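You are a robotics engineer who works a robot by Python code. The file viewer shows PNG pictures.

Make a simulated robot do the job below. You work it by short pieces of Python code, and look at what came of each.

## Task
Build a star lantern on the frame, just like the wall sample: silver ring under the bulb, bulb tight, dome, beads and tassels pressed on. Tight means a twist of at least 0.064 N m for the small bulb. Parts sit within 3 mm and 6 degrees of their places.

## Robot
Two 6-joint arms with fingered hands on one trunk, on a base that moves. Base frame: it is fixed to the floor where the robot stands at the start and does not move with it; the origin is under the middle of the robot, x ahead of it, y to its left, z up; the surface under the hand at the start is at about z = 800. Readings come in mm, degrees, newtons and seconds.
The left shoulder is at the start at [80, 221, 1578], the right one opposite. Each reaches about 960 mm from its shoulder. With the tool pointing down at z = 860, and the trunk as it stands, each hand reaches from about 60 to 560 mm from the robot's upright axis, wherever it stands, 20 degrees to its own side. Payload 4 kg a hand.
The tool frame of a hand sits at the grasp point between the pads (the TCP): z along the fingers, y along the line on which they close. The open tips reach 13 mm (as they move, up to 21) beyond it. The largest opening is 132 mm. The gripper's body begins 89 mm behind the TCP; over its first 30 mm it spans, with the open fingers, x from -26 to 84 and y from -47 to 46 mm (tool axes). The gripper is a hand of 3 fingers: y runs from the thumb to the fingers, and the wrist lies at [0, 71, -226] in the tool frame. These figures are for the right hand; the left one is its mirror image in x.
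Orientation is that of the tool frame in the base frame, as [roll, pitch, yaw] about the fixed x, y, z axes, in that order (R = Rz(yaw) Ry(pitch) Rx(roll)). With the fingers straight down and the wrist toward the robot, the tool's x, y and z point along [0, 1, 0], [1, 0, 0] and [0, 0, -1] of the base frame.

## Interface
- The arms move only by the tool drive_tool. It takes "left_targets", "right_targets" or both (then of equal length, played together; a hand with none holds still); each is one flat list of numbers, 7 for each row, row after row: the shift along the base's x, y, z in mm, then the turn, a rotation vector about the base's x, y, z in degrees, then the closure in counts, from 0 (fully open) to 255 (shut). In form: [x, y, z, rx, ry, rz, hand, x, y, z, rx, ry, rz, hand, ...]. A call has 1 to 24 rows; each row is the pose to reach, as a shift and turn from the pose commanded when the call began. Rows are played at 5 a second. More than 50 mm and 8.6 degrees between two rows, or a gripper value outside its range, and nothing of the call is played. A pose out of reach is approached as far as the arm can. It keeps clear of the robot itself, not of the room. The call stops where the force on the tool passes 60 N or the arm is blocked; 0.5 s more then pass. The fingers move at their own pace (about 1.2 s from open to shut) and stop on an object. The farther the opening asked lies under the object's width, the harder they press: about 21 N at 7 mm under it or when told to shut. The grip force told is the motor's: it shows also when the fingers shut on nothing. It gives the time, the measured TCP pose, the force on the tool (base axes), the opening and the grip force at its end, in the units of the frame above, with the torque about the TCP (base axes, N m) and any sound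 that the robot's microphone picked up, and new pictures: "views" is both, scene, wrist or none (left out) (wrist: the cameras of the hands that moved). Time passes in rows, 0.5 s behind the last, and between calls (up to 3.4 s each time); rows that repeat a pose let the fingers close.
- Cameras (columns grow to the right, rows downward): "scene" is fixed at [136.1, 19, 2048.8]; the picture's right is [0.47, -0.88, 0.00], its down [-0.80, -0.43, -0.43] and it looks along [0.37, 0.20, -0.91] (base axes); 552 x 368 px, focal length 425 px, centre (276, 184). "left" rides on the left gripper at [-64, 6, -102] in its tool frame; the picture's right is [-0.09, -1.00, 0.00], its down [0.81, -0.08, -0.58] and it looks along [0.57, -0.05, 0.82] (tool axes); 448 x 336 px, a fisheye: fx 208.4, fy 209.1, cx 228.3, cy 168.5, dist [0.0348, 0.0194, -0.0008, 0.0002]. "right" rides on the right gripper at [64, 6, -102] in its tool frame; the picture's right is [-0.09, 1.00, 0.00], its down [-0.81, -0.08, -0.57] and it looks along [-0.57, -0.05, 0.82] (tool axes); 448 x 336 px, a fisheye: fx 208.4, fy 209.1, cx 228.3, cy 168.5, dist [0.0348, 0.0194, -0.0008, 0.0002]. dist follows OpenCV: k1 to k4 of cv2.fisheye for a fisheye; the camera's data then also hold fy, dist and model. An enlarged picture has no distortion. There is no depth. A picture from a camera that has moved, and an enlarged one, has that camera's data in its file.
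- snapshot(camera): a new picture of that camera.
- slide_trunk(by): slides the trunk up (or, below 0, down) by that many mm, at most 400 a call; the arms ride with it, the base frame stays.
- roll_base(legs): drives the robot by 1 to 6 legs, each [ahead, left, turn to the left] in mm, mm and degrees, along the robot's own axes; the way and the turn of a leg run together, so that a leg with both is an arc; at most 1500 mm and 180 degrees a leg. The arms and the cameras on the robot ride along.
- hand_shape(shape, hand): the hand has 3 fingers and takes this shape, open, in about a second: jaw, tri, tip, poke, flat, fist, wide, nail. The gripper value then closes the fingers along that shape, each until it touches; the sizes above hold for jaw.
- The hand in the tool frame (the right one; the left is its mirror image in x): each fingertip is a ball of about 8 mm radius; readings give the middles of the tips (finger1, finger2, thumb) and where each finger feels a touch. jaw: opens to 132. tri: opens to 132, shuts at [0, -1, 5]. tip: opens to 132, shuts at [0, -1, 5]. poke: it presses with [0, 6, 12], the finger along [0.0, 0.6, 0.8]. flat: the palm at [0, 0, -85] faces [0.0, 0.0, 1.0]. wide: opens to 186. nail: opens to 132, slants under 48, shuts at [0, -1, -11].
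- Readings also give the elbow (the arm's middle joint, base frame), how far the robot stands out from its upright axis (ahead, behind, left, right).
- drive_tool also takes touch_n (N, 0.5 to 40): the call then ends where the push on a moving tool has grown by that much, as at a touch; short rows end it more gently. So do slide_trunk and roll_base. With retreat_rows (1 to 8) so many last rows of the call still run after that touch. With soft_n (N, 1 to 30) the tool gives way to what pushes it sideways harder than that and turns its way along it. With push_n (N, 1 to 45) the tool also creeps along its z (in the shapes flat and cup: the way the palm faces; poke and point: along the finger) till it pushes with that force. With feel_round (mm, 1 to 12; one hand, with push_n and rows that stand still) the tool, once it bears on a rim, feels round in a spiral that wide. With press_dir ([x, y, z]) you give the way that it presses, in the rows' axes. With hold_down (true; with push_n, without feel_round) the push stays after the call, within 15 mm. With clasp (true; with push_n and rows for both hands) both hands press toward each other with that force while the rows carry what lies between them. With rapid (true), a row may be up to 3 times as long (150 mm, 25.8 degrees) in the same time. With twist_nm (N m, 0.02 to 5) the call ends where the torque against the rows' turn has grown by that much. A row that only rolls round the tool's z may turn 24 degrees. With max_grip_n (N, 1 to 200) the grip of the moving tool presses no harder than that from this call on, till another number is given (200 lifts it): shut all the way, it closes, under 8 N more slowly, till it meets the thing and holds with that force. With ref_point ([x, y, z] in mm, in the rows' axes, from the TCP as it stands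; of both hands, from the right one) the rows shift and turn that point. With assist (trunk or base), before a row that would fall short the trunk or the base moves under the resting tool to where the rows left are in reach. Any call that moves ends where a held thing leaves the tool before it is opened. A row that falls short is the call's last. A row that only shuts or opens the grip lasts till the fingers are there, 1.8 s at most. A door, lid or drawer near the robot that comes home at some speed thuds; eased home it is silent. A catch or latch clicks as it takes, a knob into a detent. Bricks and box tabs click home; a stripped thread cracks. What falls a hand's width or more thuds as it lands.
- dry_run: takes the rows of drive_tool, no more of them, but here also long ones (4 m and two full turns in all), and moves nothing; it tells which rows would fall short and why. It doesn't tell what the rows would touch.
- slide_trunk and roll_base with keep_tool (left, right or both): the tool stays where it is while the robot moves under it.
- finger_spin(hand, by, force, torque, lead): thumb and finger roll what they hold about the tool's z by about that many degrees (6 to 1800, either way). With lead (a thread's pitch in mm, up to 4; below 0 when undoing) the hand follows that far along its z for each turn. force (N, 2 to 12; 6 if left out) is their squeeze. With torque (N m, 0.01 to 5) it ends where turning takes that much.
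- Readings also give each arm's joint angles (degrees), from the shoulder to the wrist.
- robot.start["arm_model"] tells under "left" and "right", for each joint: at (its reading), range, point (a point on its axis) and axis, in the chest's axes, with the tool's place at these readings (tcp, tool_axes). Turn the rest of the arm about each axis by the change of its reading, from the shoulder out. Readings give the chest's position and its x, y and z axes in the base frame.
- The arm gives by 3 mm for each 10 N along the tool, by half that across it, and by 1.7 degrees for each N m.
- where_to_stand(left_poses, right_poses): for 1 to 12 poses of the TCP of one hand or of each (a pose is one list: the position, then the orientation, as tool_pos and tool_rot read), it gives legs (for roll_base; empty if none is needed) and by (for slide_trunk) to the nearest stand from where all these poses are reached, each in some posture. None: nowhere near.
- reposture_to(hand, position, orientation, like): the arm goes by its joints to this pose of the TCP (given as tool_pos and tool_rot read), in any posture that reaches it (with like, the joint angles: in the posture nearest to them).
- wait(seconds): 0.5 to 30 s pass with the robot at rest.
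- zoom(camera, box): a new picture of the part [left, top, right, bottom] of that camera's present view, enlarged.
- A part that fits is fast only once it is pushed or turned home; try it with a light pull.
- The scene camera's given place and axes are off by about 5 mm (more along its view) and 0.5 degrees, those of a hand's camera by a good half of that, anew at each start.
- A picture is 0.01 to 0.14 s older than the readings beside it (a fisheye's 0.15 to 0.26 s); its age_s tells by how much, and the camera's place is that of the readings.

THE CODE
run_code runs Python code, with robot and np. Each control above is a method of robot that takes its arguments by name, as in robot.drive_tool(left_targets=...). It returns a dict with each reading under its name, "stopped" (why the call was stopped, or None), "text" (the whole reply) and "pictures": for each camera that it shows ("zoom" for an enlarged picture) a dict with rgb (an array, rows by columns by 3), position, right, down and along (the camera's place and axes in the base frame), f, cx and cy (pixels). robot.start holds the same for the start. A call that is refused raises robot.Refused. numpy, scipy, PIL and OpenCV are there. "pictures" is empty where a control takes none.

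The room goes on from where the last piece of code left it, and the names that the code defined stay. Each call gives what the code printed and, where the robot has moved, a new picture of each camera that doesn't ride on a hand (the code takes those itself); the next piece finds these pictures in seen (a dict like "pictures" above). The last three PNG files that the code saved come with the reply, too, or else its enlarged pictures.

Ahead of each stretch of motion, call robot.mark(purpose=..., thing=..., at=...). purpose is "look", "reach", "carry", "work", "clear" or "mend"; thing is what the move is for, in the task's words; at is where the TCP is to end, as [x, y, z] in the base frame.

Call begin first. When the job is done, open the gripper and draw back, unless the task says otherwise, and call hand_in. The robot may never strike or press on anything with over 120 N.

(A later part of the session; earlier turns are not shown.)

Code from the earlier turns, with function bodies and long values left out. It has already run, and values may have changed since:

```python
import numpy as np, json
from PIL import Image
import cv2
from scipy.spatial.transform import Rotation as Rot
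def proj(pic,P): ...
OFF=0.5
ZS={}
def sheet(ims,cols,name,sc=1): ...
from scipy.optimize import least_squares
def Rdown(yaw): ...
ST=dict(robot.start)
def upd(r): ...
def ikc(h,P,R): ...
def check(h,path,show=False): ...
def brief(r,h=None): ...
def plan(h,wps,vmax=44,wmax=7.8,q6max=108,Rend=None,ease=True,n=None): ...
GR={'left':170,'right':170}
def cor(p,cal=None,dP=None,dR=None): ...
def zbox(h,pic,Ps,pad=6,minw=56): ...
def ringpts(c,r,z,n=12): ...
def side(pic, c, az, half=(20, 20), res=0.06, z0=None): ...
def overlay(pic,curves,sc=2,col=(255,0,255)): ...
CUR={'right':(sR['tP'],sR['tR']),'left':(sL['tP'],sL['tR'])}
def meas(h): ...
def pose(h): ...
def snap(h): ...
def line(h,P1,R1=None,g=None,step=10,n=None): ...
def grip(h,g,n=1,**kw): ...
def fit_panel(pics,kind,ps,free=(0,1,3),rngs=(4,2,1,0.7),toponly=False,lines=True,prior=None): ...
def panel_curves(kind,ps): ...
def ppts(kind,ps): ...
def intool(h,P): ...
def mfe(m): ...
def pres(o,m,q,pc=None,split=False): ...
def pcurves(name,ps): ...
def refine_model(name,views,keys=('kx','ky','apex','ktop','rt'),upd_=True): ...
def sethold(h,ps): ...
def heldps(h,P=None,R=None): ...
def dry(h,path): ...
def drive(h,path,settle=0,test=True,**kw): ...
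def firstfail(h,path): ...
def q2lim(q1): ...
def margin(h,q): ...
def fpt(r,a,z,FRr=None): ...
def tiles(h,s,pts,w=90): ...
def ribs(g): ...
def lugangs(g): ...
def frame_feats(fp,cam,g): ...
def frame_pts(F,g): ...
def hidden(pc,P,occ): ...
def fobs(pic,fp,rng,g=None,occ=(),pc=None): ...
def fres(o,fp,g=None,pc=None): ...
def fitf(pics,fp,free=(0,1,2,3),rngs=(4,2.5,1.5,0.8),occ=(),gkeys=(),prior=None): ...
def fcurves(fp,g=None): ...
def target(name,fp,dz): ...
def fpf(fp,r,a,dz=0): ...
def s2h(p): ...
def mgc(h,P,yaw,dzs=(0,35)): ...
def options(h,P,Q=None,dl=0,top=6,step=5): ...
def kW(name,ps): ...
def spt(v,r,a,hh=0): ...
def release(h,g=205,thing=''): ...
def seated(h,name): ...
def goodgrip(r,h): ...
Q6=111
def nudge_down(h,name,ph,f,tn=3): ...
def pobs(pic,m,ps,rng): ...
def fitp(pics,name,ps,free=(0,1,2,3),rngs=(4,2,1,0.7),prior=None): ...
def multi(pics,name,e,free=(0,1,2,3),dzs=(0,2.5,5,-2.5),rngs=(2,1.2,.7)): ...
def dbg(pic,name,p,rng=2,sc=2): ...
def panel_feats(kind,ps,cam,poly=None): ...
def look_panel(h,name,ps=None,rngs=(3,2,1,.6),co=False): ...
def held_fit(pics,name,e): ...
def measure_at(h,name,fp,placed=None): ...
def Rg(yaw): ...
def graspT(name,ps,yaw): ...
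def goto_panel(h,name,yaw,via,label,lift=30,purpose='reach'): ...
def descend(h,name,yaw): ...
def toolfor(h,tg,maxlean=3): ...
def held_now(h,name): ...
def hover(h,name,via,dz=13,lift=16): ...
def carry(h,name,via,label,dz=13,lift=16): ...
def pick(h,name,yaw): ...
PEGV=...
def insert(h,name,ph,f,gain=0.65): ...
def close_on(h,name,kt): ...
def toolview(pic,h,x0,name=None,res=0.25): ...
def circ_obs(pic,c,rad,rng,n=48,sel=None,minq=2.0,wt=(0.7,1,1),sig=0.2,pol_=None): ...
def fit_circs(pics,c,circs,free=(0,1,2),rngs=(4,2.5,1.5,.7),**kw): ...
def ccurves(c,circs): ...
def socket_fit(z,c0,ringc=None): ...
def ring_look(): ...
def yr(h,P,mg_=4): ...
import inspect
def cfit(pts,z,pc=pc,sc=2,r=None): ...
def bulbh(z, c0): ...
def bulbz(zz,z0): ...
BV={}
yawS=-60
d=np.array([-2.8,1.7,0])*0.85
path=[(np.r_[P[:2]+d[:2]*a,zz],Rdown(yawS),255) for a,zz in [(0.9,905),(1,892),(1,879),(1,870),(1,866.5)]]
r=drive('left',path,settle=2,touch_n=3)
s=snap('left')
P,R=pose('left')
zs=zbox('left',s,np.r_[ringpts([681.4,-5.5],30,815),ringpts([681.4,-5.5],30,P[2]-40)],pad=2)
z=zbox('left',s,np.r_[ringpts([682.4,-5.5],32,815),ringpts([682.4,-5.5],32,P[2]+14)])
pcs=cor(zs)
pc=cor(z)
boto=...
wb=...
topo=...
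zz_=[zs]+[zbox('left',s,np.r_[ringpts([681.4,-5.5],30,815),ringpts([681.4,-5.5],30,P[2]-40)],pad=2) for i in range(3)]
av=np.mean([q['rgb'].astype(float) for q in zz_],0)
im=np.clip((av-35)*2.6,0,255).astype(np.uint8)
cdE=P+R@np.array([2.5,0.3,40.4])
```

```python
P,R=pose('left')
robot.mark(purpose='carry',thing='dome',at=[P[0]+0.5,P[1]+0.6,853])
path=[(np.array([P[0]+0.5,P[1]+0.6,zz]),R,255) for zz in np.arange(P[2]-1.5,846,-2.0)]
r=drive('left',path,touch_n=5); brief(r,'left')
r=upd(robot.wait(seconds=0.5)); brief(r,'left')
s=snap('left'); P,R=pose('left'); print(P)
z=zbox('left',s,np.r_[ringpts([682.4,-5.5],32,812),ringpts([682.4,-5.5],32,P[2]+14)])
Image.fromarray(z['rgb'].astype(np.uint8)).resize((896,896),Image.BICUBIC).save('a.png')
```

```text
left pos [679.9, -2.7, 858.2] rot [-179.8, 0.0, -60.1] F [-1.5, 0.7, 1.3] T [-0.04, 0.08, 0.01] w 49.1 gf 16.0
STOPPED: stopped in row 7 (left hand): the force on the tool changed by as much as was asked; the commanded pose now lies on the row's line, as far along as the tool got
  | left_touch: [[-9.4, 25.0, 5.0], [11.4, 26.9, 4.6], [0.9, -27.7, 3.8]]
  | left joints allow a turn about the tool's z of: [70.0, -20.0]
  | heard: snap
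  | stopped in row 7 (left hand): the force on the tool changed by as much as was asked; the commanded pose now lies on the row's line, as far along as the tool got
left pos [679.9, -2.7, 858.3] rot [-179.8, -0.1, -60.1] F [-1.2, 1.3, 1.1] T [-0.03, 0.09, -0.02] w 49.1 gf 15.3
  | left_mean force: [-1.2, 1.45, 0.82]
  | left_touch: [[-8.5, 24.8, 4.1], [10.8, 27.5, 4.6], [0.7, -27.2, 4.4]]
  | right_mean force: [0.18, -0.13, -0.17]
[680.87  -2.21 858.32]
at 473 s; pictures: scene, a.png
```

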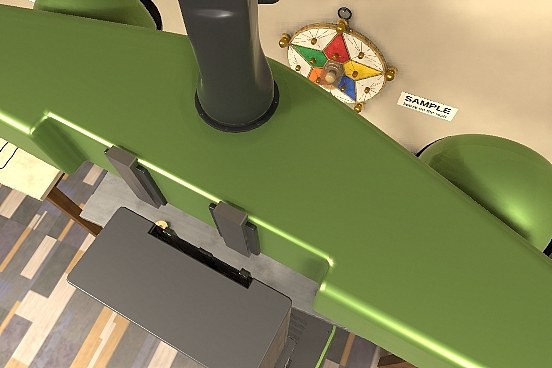

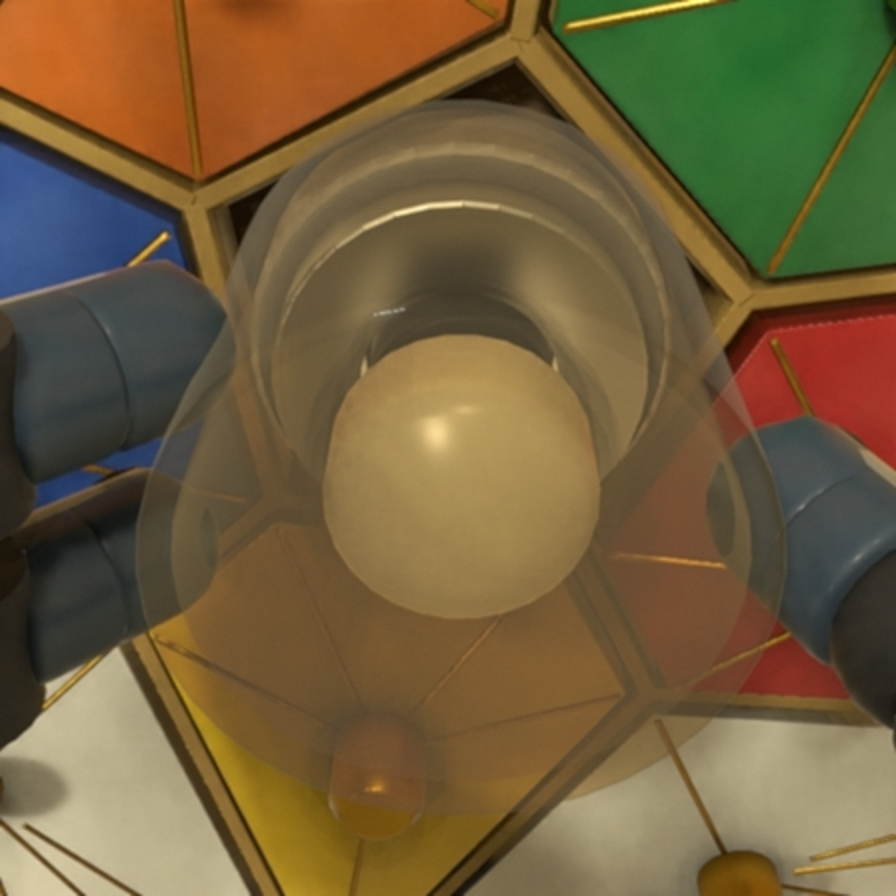

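```python
robot.mark(purpose='work',thing='dome',at=[680.5,-2.5,855])
r=upd(robot.drive_tool(left_targets=[0,0,0,0,0,0,255]*5,push_n=14)); brief(r,'left')
s=snap('left'); P,R=pose('left'); print(P)
z=zbox('left',s,np.r_[ringpts([682.4,-5.5],32,812),ringpts([682.4,-5.5],32,P[2]+14)])
Image.fromarray(z['rgb'].astype(np.uint8)).resize((896,896),Image.BICUBIC).save('a.png')
```

```text
left pos [681.0, -3.7, 856.7] rot [-179.7, -0.1, -60.1] F [-4.1, 6.0, 13.4] T [-0.07, 0.05, -0.02] w 49.4 gf 16.1
  | left_mean force: [-3.07, 5.1, 10.75]
  | left_touch: [[-9.3, 25.3, 4.5], [11.2, 27.1, 4.4], [0.7, -28.4, 3.9]]
  | right_mean force: [-0.1, -0.33, -0.25]
  | left joints allow a turn about the tool's z of: [70.0, -20.0]
[681.08  -2.58 858.85]
at 474 s; pictures: scene, a.png
```

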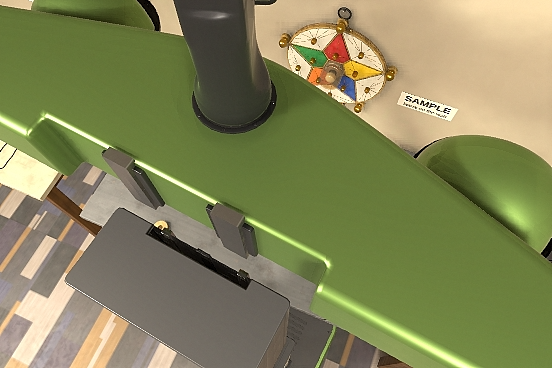

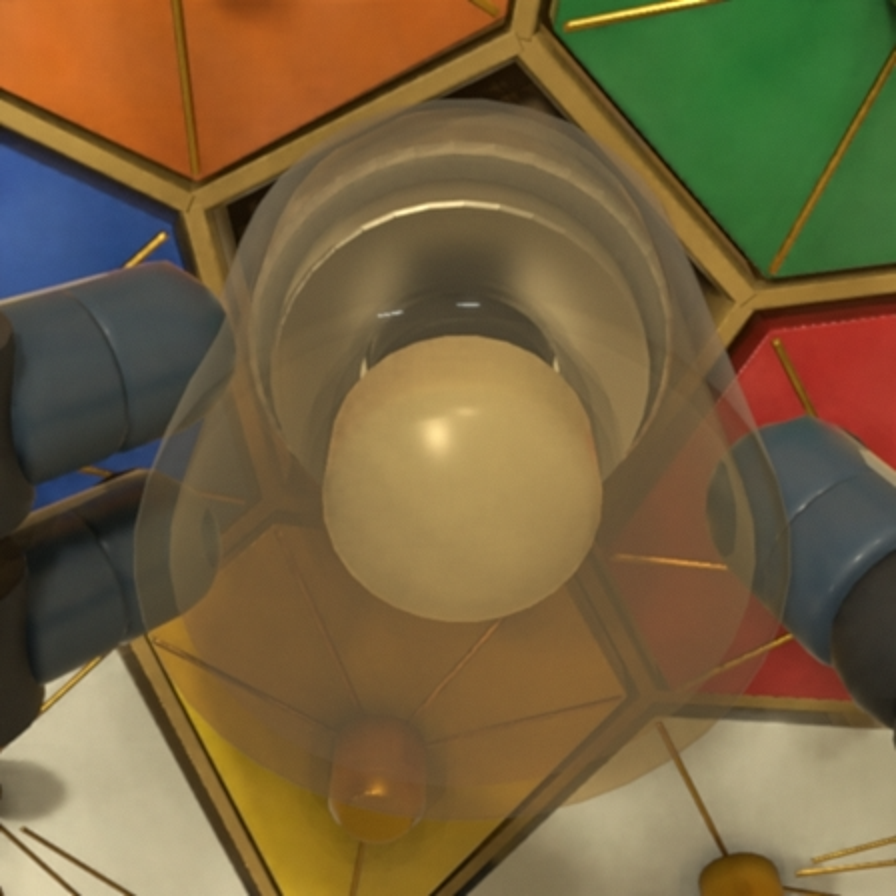

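```python
r=upd(robot.drive_tool(left_targets=[0,0,3.5,0,0,0,255]+[0,0,7.0,0,0,0,255]*3)); brief(r,'left')
s=snap('left'); P,R=pose('left'); print(P)
z=zbox('left',s,np.r_[ringpts([682.4,-5.5],32,812),ringpts([682.4,-5.5],32,P[2]+14)])
Image.fromarray(z['rgb'].astype(np.uint8)).resize((896,896),Image.BICUBIC).save('a.png')
```

```text
left pos [681.5, -2.9, 859.0] rot [-179.8, -0.1, -60.1] F [0.6, 1.4, -1.9] T [-0.05, 0.07, 0.03] w 49.5 gf 16.1
  | left_mean force: [-1.75, 2.22, -0.87]
  | left_touch: [[-8.5, 24.7, 5.4], [11.3, 26.3, 4.8], [1.6, -29.0, 4.2]]
  | right_mean force: [-0.02, 0.05, -0.02]
  | left joints allow a turn about the tool's z of: [70.0, -30.0]
[679.99  -3.48 858.87]
at 475 s; pictures: scene, a.png
```

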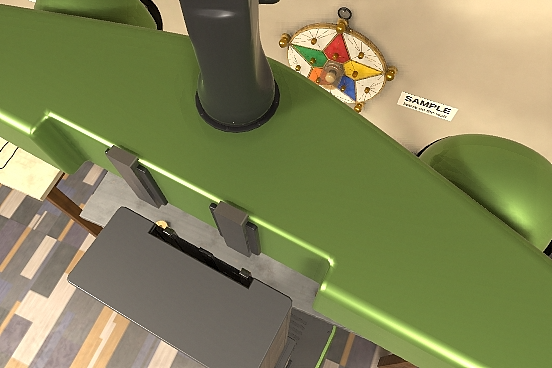

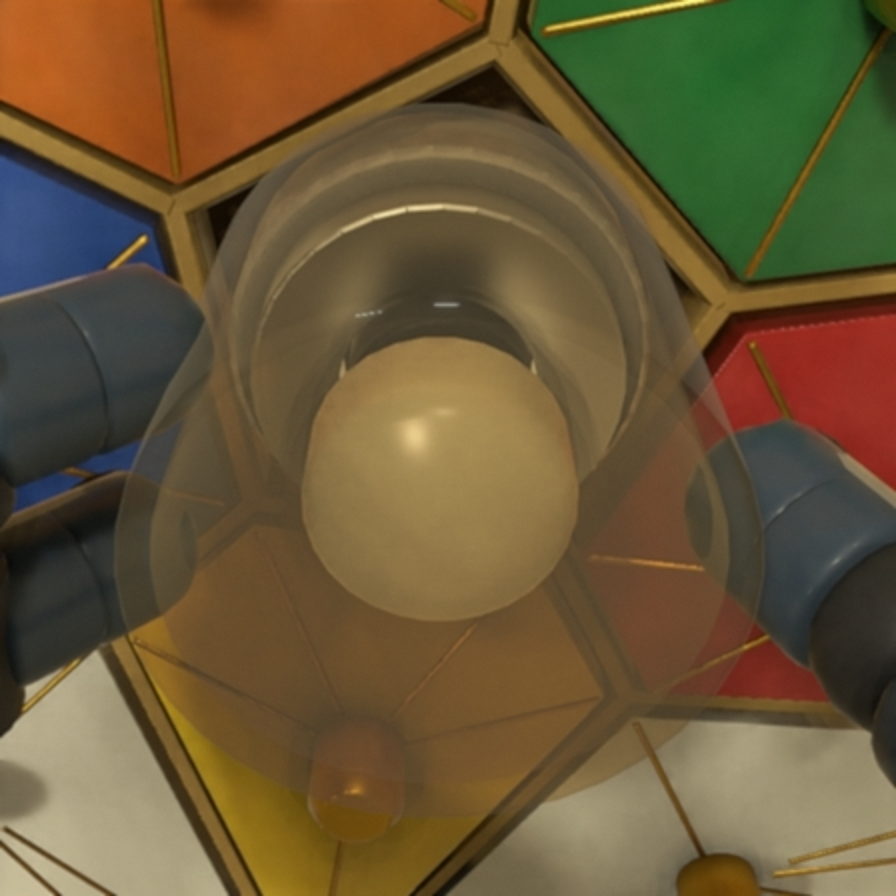

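```python
r=upd(robot.drive_tool(left_targets=[0,0,1.6,0,0,0,255]*3)); brief(r,'left')
s=snap('left'); P,R=pose('left'); print(P)
z=zbox('left',s,np.r_[ringpts([682.4,-5.5],32,812),ringpts([682.4,-5.5],32,P[2]+14)])
Image.fromarray(z['rgb'].astype(np.uint8)).resize((896,896),Image.BICUBIC).save('a.png')
```

```text
left pos [681.4, -3.2, 859.5] rot [-179.8, -0.1, -60.1] F [0.1, 0.0, -6.4] T [-0.06, 0.08, 0.02] w 48.9 gf 15.8
  | left_mean force: [0.26, 0.73, -6.7]
  | left_touch: [[-9.2, 25.4, 5.5], [10.4, 26.6, 4.5], [1.7, -27.7, 4.9]]
  | right_mean force: [-0.12, -0.39, -0.08]
  | left joints allow a turn about the tool's z of: [70.0, -30.0]
[679.97  -3.7  859.37]
at 476 s; pictures: scene, a.png
```

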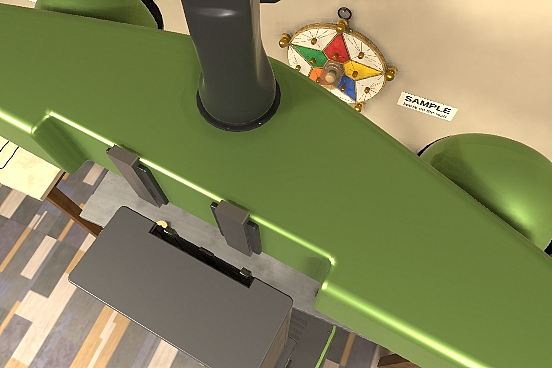

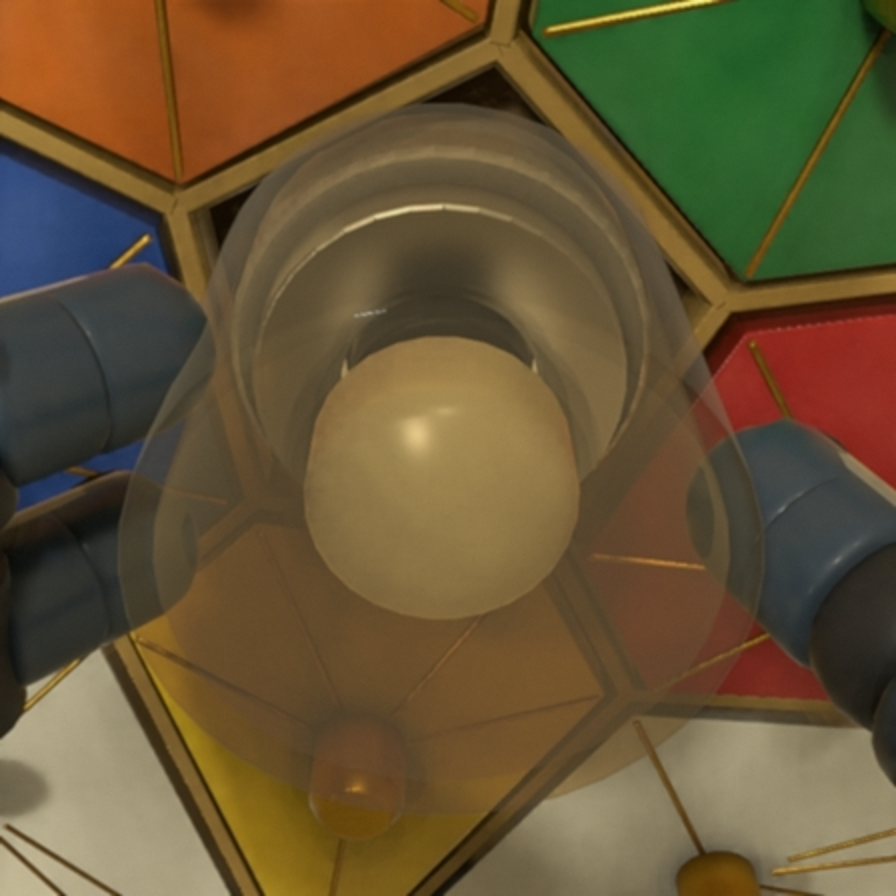

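```python
fpL=np.array([681.4,-5.2,818.5,6.75])
PEG={a:fpf(fpL,163,a,4) for a in (0,72,144,216,288,168,192)}
BE=dict(b1=(414,277),b2=(389,33),b3=(401,-57),b4=(758,394),b5=(819,743))
for n in ('b2','b3'):
    for zz in (827,870): print(n,zz,yr('left',[*BE[n],zz]))
for a in (144,216):
    for zz in (835,865): print(a,PEG[a],zz,yr('left',[*PEG[a][:2],zz]))
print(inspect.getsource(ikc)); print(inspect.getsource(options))
ims=[ZS[n]['rgb'].astype(np.uint8) for n in ('b1','b2','b3','b4','b5','tas1','tas2')]
sheet(ims,4,'a.png')
print(type(PEGV), PEGV.keys() if hasattr(PEGV,'keys') else len(PEGV))
```

```text
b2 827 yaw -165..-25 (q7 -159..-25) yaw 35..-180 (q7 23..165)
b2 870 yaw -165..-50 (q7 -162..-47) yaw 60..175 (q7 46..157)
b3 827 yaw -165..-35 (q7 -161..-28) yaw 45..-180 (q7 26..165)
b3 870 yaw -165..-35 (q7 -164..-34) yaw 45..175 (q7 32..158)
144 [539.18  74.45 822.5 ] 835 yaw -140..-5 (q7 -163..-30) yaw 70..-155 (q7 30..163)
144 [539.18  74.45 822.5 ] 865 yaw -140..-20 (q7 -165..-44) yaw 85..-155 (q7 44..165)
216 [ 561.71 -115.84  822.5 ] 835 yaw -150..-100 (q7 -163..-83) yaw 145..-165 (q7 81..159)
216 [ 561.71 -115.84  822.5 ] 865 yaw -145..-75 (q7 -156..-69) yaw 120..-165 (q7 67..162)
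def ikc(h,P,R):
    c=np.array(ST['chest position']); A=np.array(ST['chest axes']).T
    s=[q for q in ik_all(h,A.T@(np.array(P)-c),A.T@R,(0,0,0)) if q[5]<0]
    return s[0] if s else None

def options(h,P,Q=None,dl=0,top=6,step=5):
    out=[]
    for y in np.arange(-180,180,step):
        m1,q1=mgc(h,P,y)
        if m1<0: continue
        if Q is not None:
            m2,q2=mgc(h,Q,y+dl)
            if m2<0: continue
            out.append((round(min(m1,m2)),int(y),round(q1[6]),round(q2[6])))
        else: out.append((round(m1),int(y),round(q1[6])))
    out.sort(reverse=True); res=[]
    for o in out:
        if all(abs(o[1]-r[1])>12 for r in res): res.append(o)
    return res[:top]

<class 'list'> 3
at 476 s; pictures: none, as the robot has not moved
```

```python
CUR['left']=meas('left'); P,R=pose('left')
robot.mark(purpose='clear',thing='dome',at=[P[0],P[1],895])
r=upd(robot.drive_tool(left_targets=[0,0,-1.2,0,0,0,125])); GR['left']=125; brief(r,'left'); CUR['left']=meas('left')
yb=-65; P,R=pose('left')
wps=[(P[0],P[1],880,-60,120),(P[0]-22,P[1]+3,900,-60,125),(520,20,895,-63,155),(389,33,864,yb,165)]
path=plan('left',wps,vmax=44,q6max=Q6); print(check('left',path))
robot.mark(purpose='reach',thing='bead',at=[389,33,827])
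r=drive('left',path,settle=2,max_grip_n=10); brief(r,'left')
s=snap('left'); z=zbox('left',s,np.r_[ringpts(BE['b2'],14,804),ringpts(BE['b2'],14,836)])
Image.fromarray(s['rgb'].astype(np.uint8)).resize((896,672)).save('a.png'); Image.fromarray(z['rgb'].astype(np.uint8)).resize((896,896),Image.BICUBIC).save('b.png')
```

```text
left pos [681.8, -1.3, 859.9] rot [-179.7, -0.1, -60.1] F [-0.2, 0.0, 0.6] T [-0.01, 0.02, -0.01] w 66.8 gf 0.1
  | left joints allow a turn about the tool's z of: [70.0, -30.0]
n=9 margin=13.2 maxdq=11.1 maxtilt=0
left pos [388.6, 30.6, 864.5] rot [179.9, 0.3, -64.7] F [0.4, 0.1, -1.0] T [0.01, -0.01, -0.01] w 46.6 gf 0.0
  | left_mean force: [-0.35, -0.04, -0.11]
  | right_mean force: [-0.05, 0.01, 0.36]
  | left joints allow a turn about the tool's z of: [100.0, -240.0]
at 481 s; pictures: scene, a.png, b.png
```

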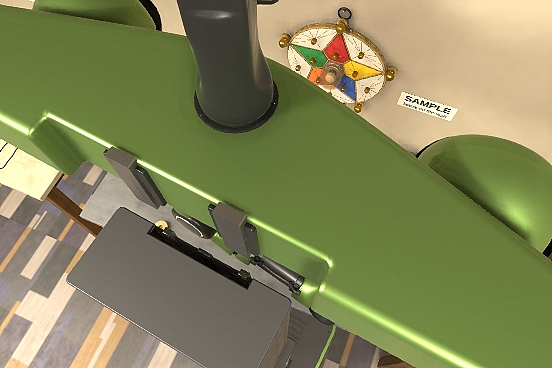

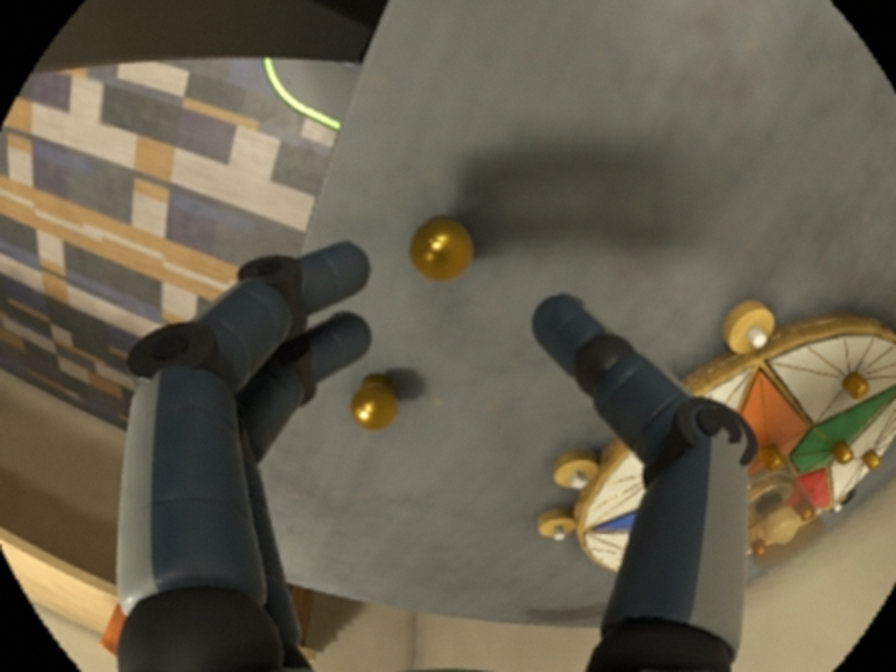

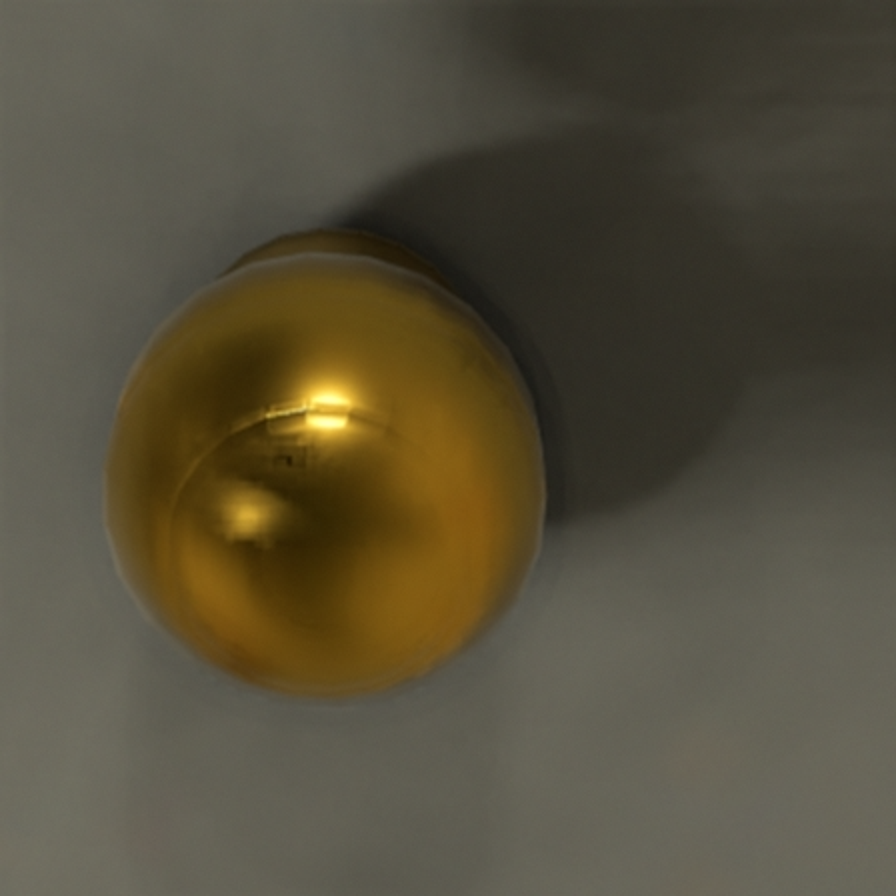

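```python
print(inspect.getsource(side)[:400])
z3=zbox('left',s,np.r_[ringpts(BE['b3'],14,804),ringpts(BE['b3'],14,836)])
zl=zbox('left',s,[PEG[144]],minw=56); zl2=zbox('left',s,[PEG[168]],minw=56)
sheet([cv2.resize(q['rgb'].astype(np.uint8),(672,672),interpolation=cv2.INTER_CUBIC) for q in (z3,BV['b5'][0],zl,zl2)],2,'a.png')
```

```text
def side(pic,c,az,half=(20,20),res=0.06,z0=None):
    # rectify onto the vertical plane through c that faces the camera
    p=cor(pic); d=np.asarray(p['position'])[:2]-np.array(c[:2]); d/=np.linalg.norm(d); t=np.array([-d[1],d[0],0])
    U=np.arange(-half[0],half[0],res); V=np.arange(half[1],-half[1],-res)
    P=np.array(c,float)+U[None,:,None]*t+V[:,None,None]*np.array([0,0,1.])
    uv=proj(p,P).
at 481 s; pictures: a.png
```

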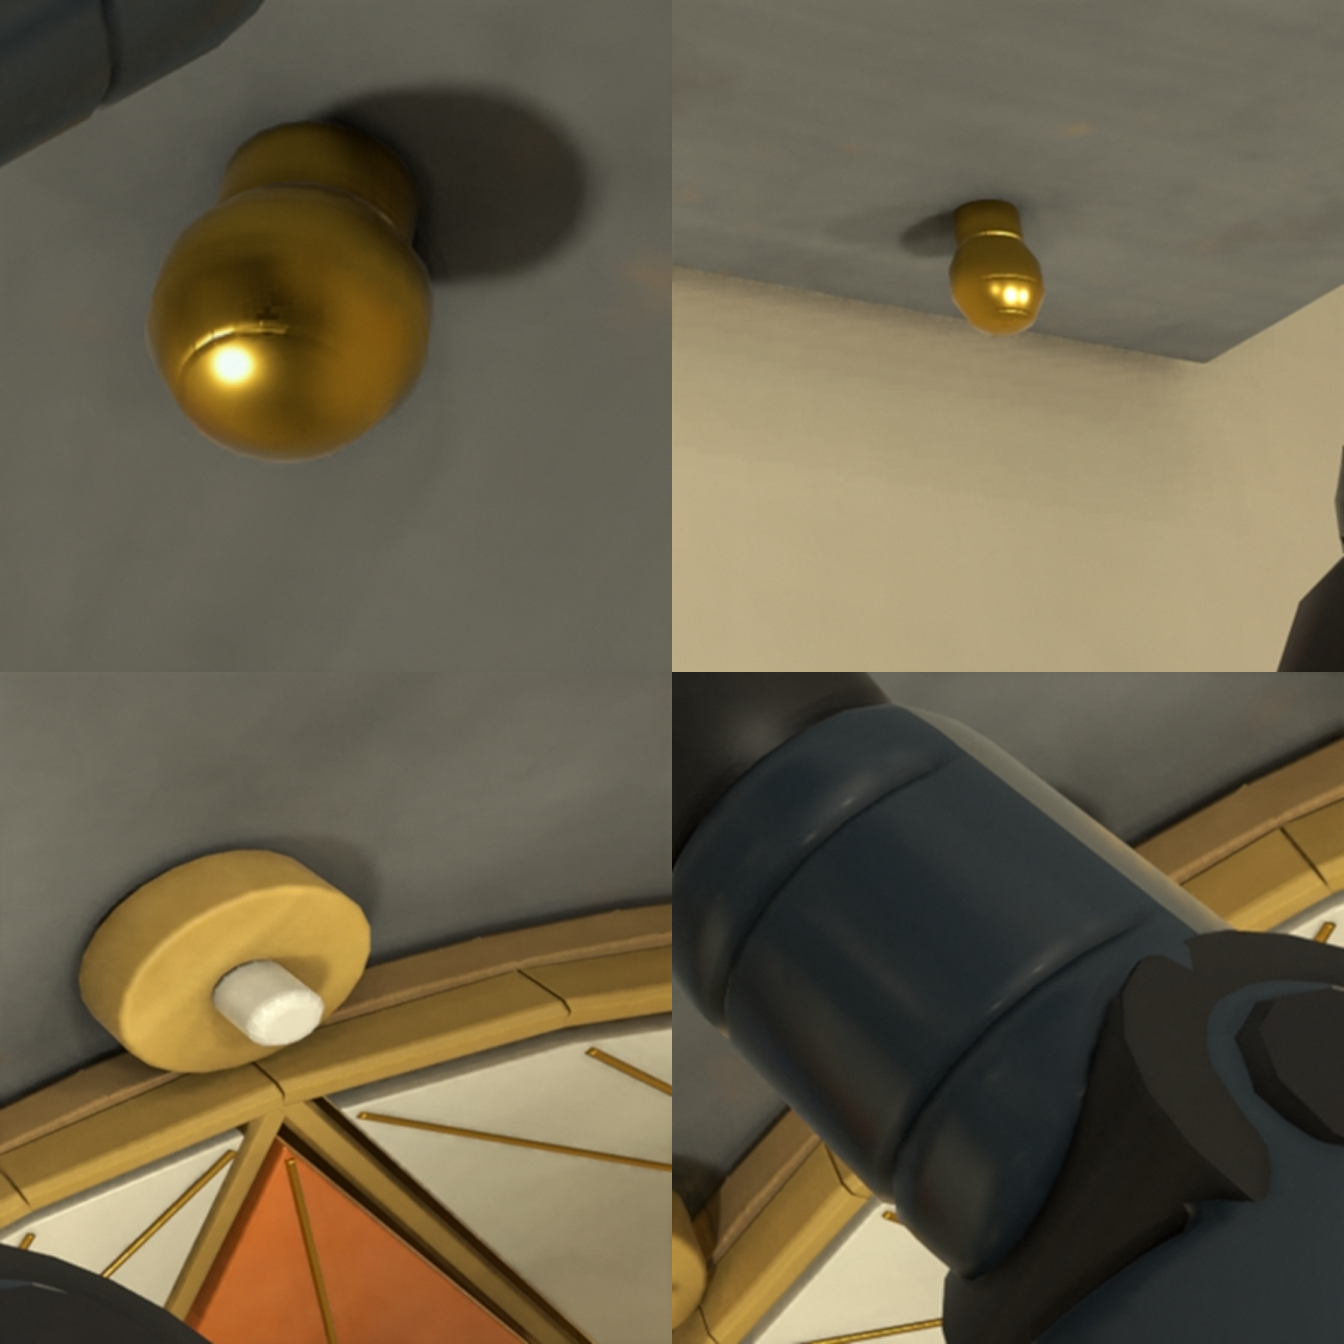

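```python
def gold_contour(pic,c3):
    im=cv2.GaussianBlur(pic['rgb'].astype(np.float32),(0,0),1.0)
    m=((im[...,0]-im[...,2])/(im[...,0]+im[...,2]+8)>0.27).astype(np.uint8)
    m=cv2.morphologyEx(m,cv2.MORPH_OPEN,np.ones((3,3),np.uint8))
    cs,_=cv2.findContours(m,cv2.RETR_EXTERNAL,cv2.CHAIN_APPROX_NONE)
    uv=proj(cor(pic),c3); cs=[c for c in cs if len(c)>60]
    c=max(cs,key=lambda c:cv2.pointPolygonTest(c,(float(uv[0]),float(uv[1])),True))
    return c[:,0,:].astype(float)+OFF
def hull_sd(pts,poly):
    H=cv2.convexHull(poly.astype(np.float32))[:,0,:].astype(float)
    E=np.roll(H,-1,0)-H; N=np.c_[E[:,1],-E[:,0]]; L=np.linalg.norm(N,axis=1); k=L>1e-6; N=N[k]/L[k,None]; H=H[k]
    if ((H-H.mean(0))*N).sum(1).mean()<0: N=-N
    return (pts@N.T-(H*N).sum(1)).max(1)
tt=np.linspace(0,2*np.pi,40,endpoint=False); UC=np.c_[np.cos(tt),np.sin(tt),0*tt]
def lathe_polys(pc,c,prof,A=np.eye(3)):
    return [proj(pc,np.concatenate([c+(UC*r_+[0,0,z_])@A.T for r_,z_ in part])) for part in prof]
def lathe_sd(pc,pts,c,prof,A=np.eye(3)):
    return np.min([hull_sd(pts,p) for p in lathe_polys(pc,c,prof,A)],0)
def mkprof(v): return [[(v[0],0),(v[0],v[1])],[(v[0]-0.3,v[1]),(v[2],v[3]),(v[2],v[4]),(v[5],v[6]),(v[7],v[8])]]
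views=[(z,[*BE['b2'],804]),(z3,[*BE['b3'],804]),(BV['b5'][0],[*BE['b5'],804])]
cons=[gold_contour(p,np.array(c)+[0,0,18])[::4] for p,c in views]
v0=np.r_[8.5,10,12,17,21,9.5,27,4,32,np.ravel([c[:2] for p,c in views])]
def f(v):
    out=[]
    for i,((p,c),pts) in enumerate(zip(views,cons)):
        pc=cor(p); C=np.r_[v[9+2*i:11+2*i],804]; sc=np.linalg.norm(C-pc['position'])/pc['f']
        out.append(lathe_sd(pc,pts,C,mkprof(v))*sc+0.5*sc)
    return np.concatenate(out+[(v[:9]-v0[:9])*0.05])
for fs in (3,1,0.3): sol=least_squares(f,v0 if fs==3 else sol.x,loss='soft_l1',f_scale=fs,diff_step=None,x_scale=1,jac='3-point')
print(sol.x, np.median(np.abs(sol.fun)))
def draw_lathe(p,C,prof,A=np.eye(3),sc=1.5):
    im=cv2.resize(p['rgb'].astype(np.uint8),None,fx=sc,fy=sc,interpolation=cv2.INTER_CUBIC)
    for poly in lathe_polys(cor(p),C,prof,A):
        H=cv2.convexHull(poly.astype(np.float32))[:,0,:]*sc-0.5
        cv2.polylines(im,[np.round(H*16).astype(np.int32)],True,(255,0,255),1,cv2.LINE_AA,4)
    return im
sheet([draw_lathe(p,np.r_[sol.x[9+2*i:11+2*i],804],mkprof(sol.x)) for i,(p,c) in enumerate(views)],2,'a.png')
```

```text
[ 11.1   15.89  10.14  13.63  17.95   8.22  21.7    0.18  26.85 384.85  25.39 395.88 -63.03 807.79 736.67] 0.5973630815811839
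at 481 s; pictures: a.png
```

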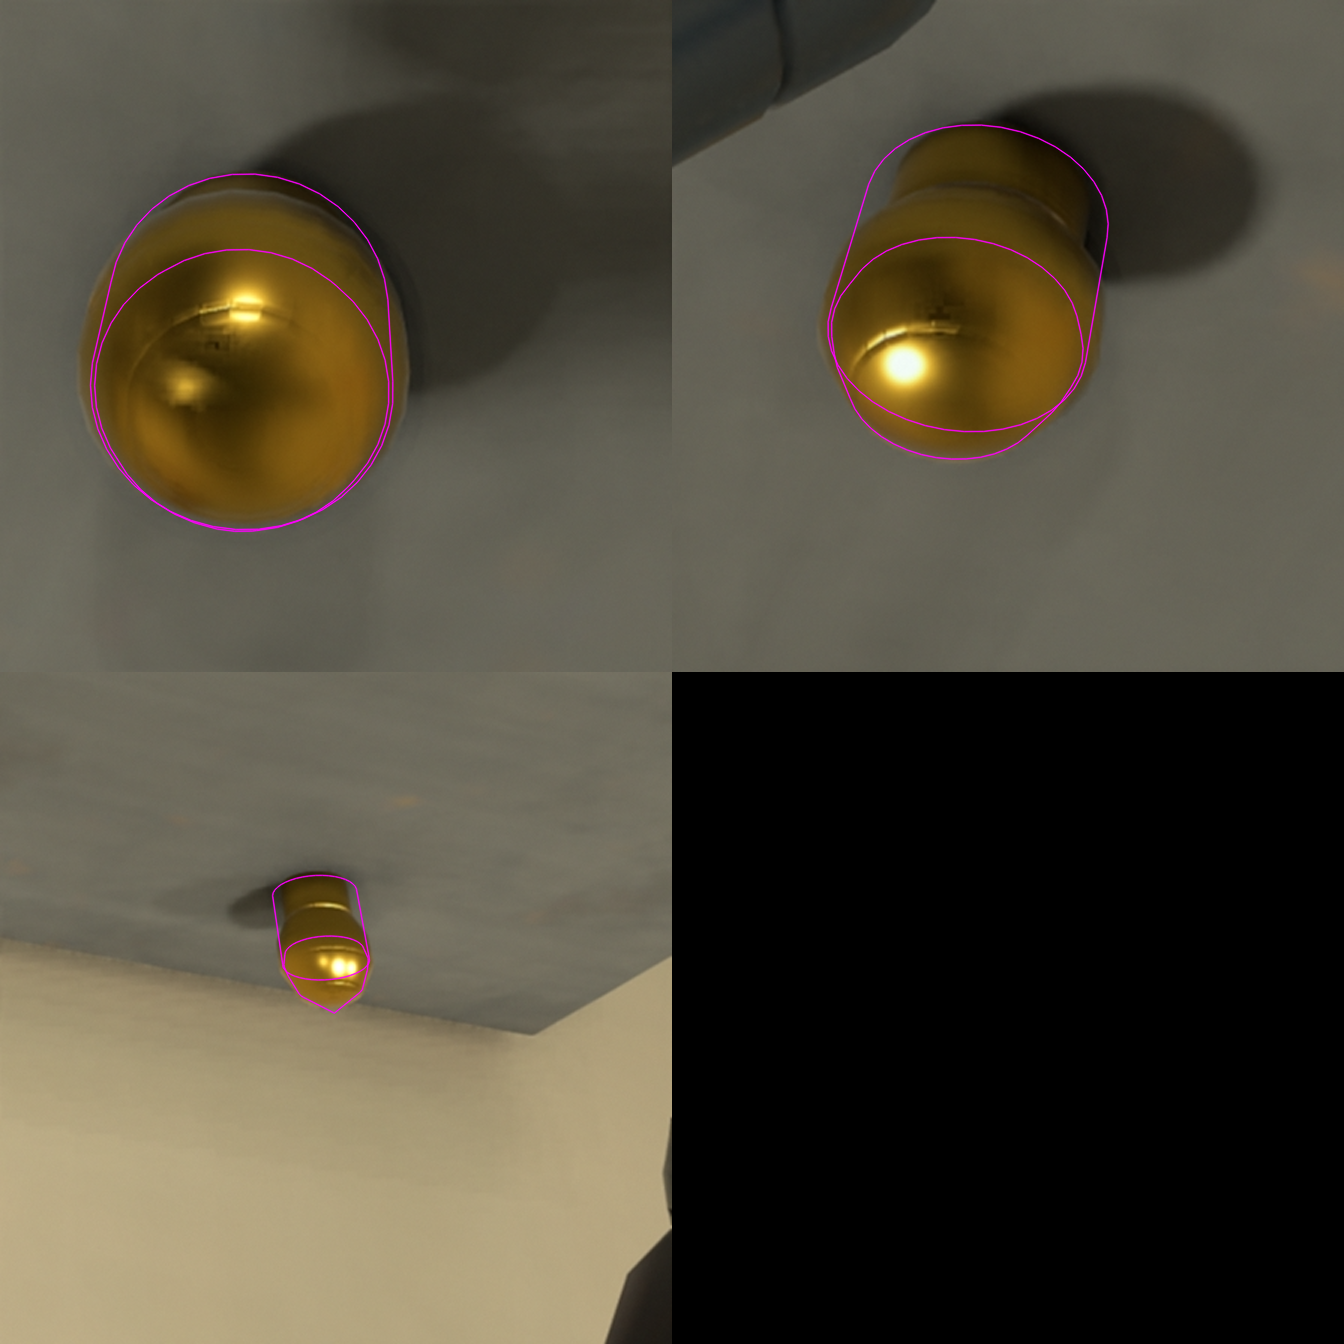

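```python
v0=np.r_[8.3,9,12,16,20,9.5,26,4,30.5,sol.x[9:]]
s1=least_squares(lambda w:f(np.r_[v0[:9],w]),v0[9:],loss='soft_l1',f_scale=1,jac='3-point'); v0[9:]=s1.x
sol=least_squares(f,v0,loss='soft_l1',f_scale=0.3,jac='3-point')
print(sol.x, np.median(np.abs(sol.fun)))
sheet([draw_lathe(p,np.r_[sol.x[9+2*i:11+2*i],804],mkprof(sol.x)) for i,(p,c) in enumerate(views)]+[cv2.resize(side(views[2][0],[*sol.x[13:15],820],0,half=(20,20),res=0.06),(672,672))],2,'a.png')
```

```text
[  8.51   7.01  11.7   13.49  17.48   8.78  23.65   4.83  25.89 383.98  27.25 395.2  -60.04 804.24 733.47] 0.11802545654625862
at 481 s; pictures: a.png
```

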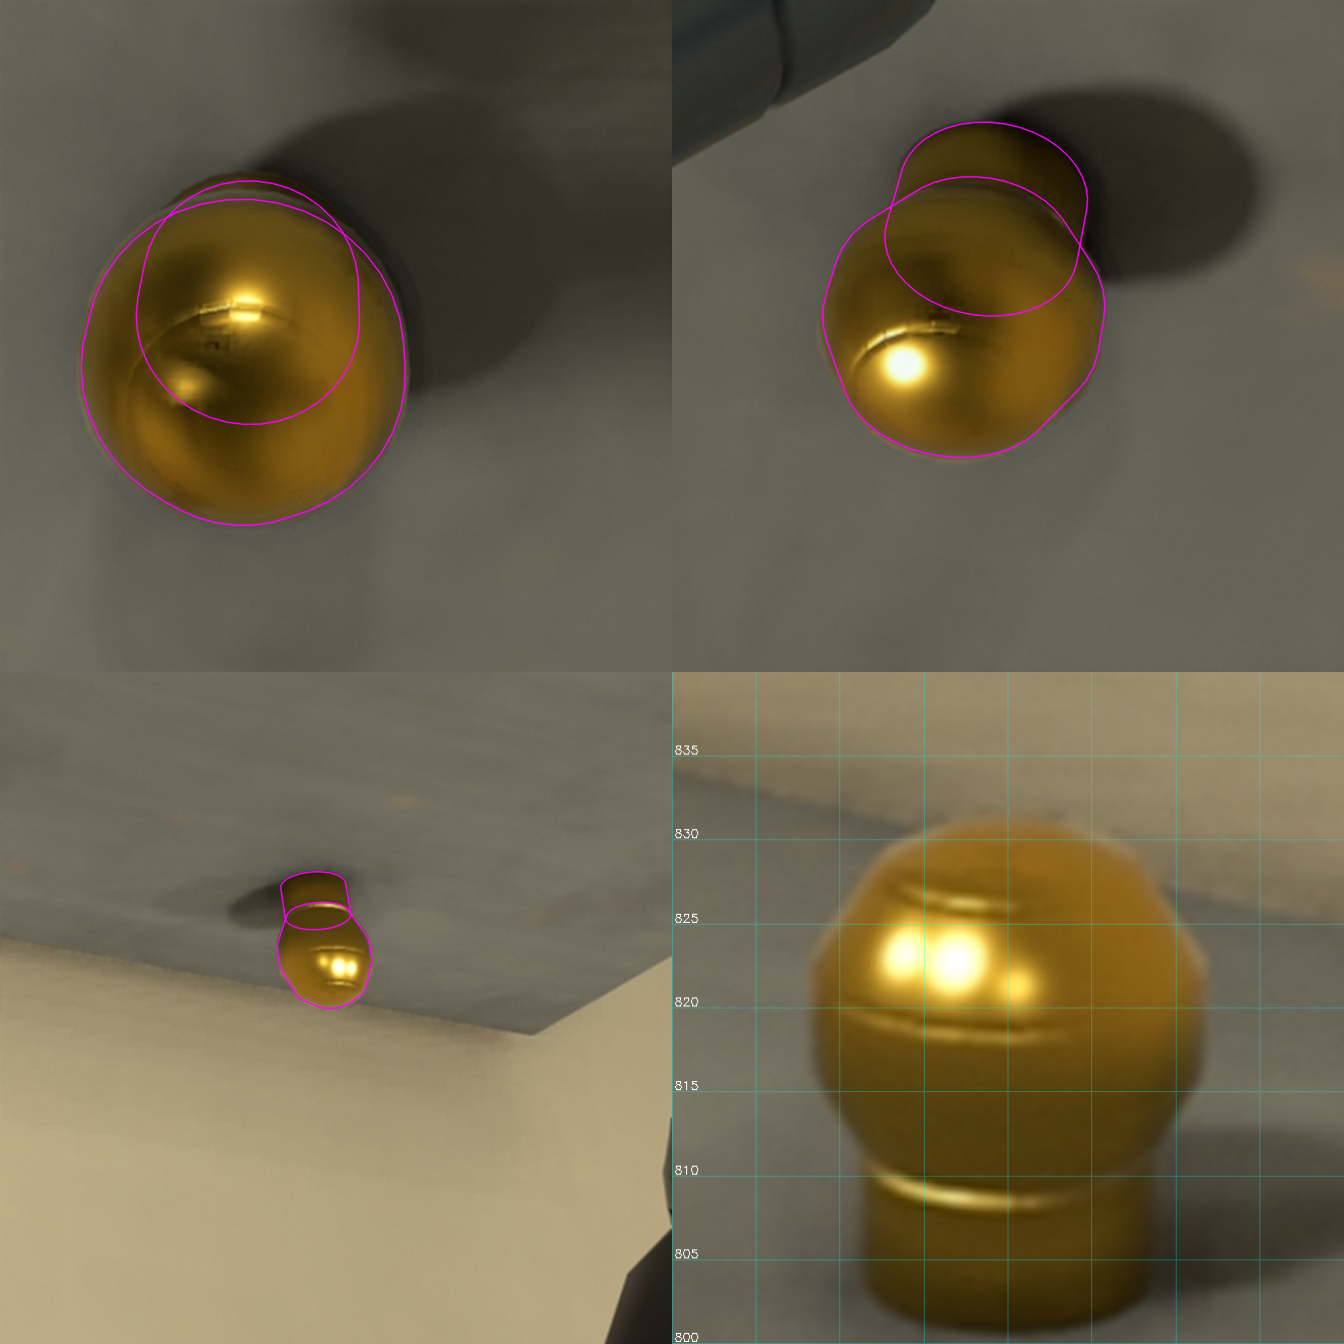

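```python
BPROF=mkprof([8.7,7.0,11.9,13.3,17.6,9.0,23.9,4.9,26.2])
def fit_bead(pic,c0,free=(0,1),prof=None,A=np.eye(3),fs=(1,0.25)):
    prof=prof or BPROF; pc=cor(pic); c=np.array(c0,float); free=list(free)
    pts=gold_contour(pic,c+[0,0,17])[::3]; sc=np.linalg.norm(c-pc['position'])/pc['f']
    def g(w):
        q=c.copy(); q[free]=w; return (lathe_sd(pc,pts,q,prof,A)+0.5)*sc+0.15
    for k in fs:
        s_=least_squares(g,c[free],loss='cauchy',f_scale=k,jac='3-point'); c[free]=s_.x
    return c,'%d/%d'%((np.abs(s_.fun)<0.3).sum(),len(pts))
c,q=fit_bead(z,[384,27.3,804]); print(c,q, fit_bead(z,c,free=(0,1,2)))
BE['b3']=tuple(fit_bead(z3,[395,-60,804])[0][:2]); BE['b5']=(806,735); print(BE)
GO=np.array([0.3,1.9,0])
T=np.r_[c[:2],825.0]-Rdown(yb)@GO
robot.mark(purpose='reach',thing='bead',at=T.tolist())
r=drive('left',line('left',T,Rdown(yb),g=190,n=3),settle=2); brief(r,'left')
s=snap('left'); z=zbox('left',s,np.r_[ringpts(c,16,804),ringpts(c,16,832)])
c2,q=fit_bead(z,c); print(c2,q,intool('left',c2)); c3,q=fit_bead(z,c2,free=(0,1,2)); print(c3,q,intool('left',c3))
Image.fromarray(draw_lathe(z,c2,BPROF,sc=2)).save('a.png')
```

```text
[383.88  27.42 804.  ] 169/205 (array([384.18,  26.81, 802.56]), '172/205')
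{'b1': (414, 277), 'b2': (389, 33), 'b3': (np.float64(395.182869209382), np.float64(-59.89077537545036)), 'b4': (758, 394), 'b5': (806, 735)}
left pos [384.1, 29.3, 823.7] rot [-179.7, -0.3, -64.7] F [0.1, 0.5, -0.1] T [-0.01, 0.0, -0.01] w 32.7 gf 0.0
  | left_mean force: [-0.06, -0.17, -0.03]
  | right_mean force: [-0.09, 0.17, 0.14]
  | left joints allow a turn about the tool's z of: [100.0, -240.0]
[383.65  29.25 804.  ] 182/228 [ 0.35  1.49 20.89]
[383.8   28.97 803.5 ] 188/228 [ 0.66  1.47 21.4 ]
at 482 s; pictures: scene, a.png
```

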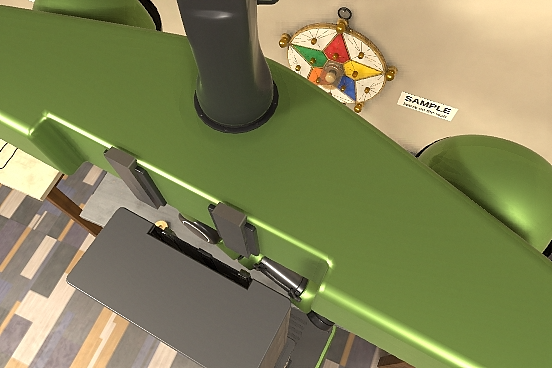

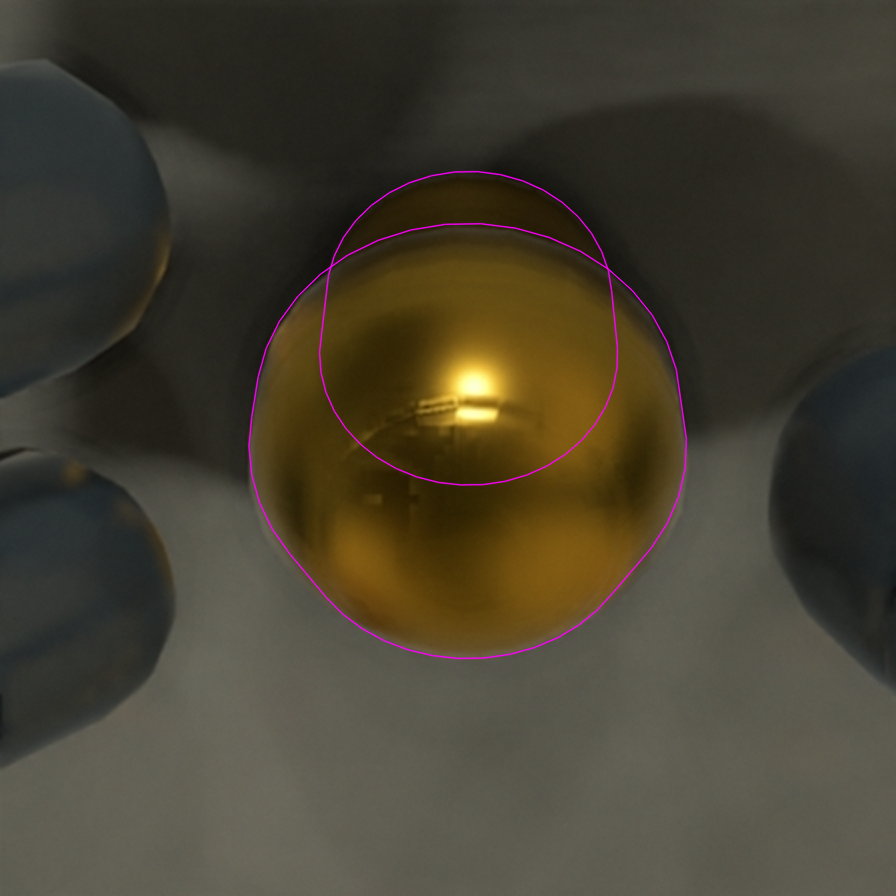

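```python
r=grip('left',255,2); brief(r,'left'); print(ST['left_fingertips'])
def fit_held(h,pic,b0,prof=None,fixz=True):
    """bead in the tool: centre of the band (xyz) and tilt"""
    prof=prof or BPROF; pc=cor(pic); P,R=pic['tP'],pic['tR']; cb=P+R@np.array(b0,float)+[0,0,15.5]
    pts=gold_contour(pic,cb)[::3]; sc=np.linalg.norm(cb-pc['position'])/pc['f']
    def geo(w):
        A=Rot.from_rotvec(R@np.radians([w[3],w[4],0])).as_matrix(); c=cb+R@np.array(w[:3])-A@np.array([0,0,15.5]); return c,A
    def g(w):
        c,A=geo(w); return np.r_[(lathe_sd(pc,pts,c,prof,A)+0.5)*sc+0.15,w[2]*(3 if fixz else 0.3),w[3:]*0.05]
    w=np.zeros(5)
    for k in (1,0.25): s_=least_squares(g,w,loss='cauchy',f_scale=k,jac='3-point'); w=s_.x
    c,A=geo(w); print('held: foot in tool',R.T@(c-P),'band',R.T@(cb-P)+w[:3],'tilt',w[3:],'%d/%d'%((np.abs(s_.fun)<0.3).sum(),len(pts)))
    return c,A
s=snap('left'); z=zbox('left',s,np.r_[ringpts(c,16,804),ringpts(c,16,832)])
cH,AH=fit_held('left',z,[0.5,1.5,21.1])
Image.fromarray(draw_lathe(z,cH,BPROF,AH,sc=2)).save('a.png')
```

```text
left pos [384.1, 29.4, 823.7] rot [-179.7, -0.3, -64.7] F [-0.2, -0.3, 0.0] T [0.01, 0.03, 0.02] w 14.8 gf 7.9
  | left_mean force: [-0.01, 0.03, -0.06]
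  | left_touch: [[-7.3, 9.5, 4.7], [7.7, 11.4, 5.2], [0.7, -11.0, 4.3]]
  | right_mean force: [0.01, 0.12, 0.11]
  | left joints allow a turn about the tool's z of: [100.0, -240.0]
[[-11.9, 13.9, 5.4], [11.6, 15.7, 5.9], [-0.3, -16.8, 4.3]]
held: foot in tool [ 0.38  1.8  21.84] band [1.12 1.91 6.35] tilt [ 0.73 -2.51] 153/235
at 484 s; pictures: scene, a.png
```

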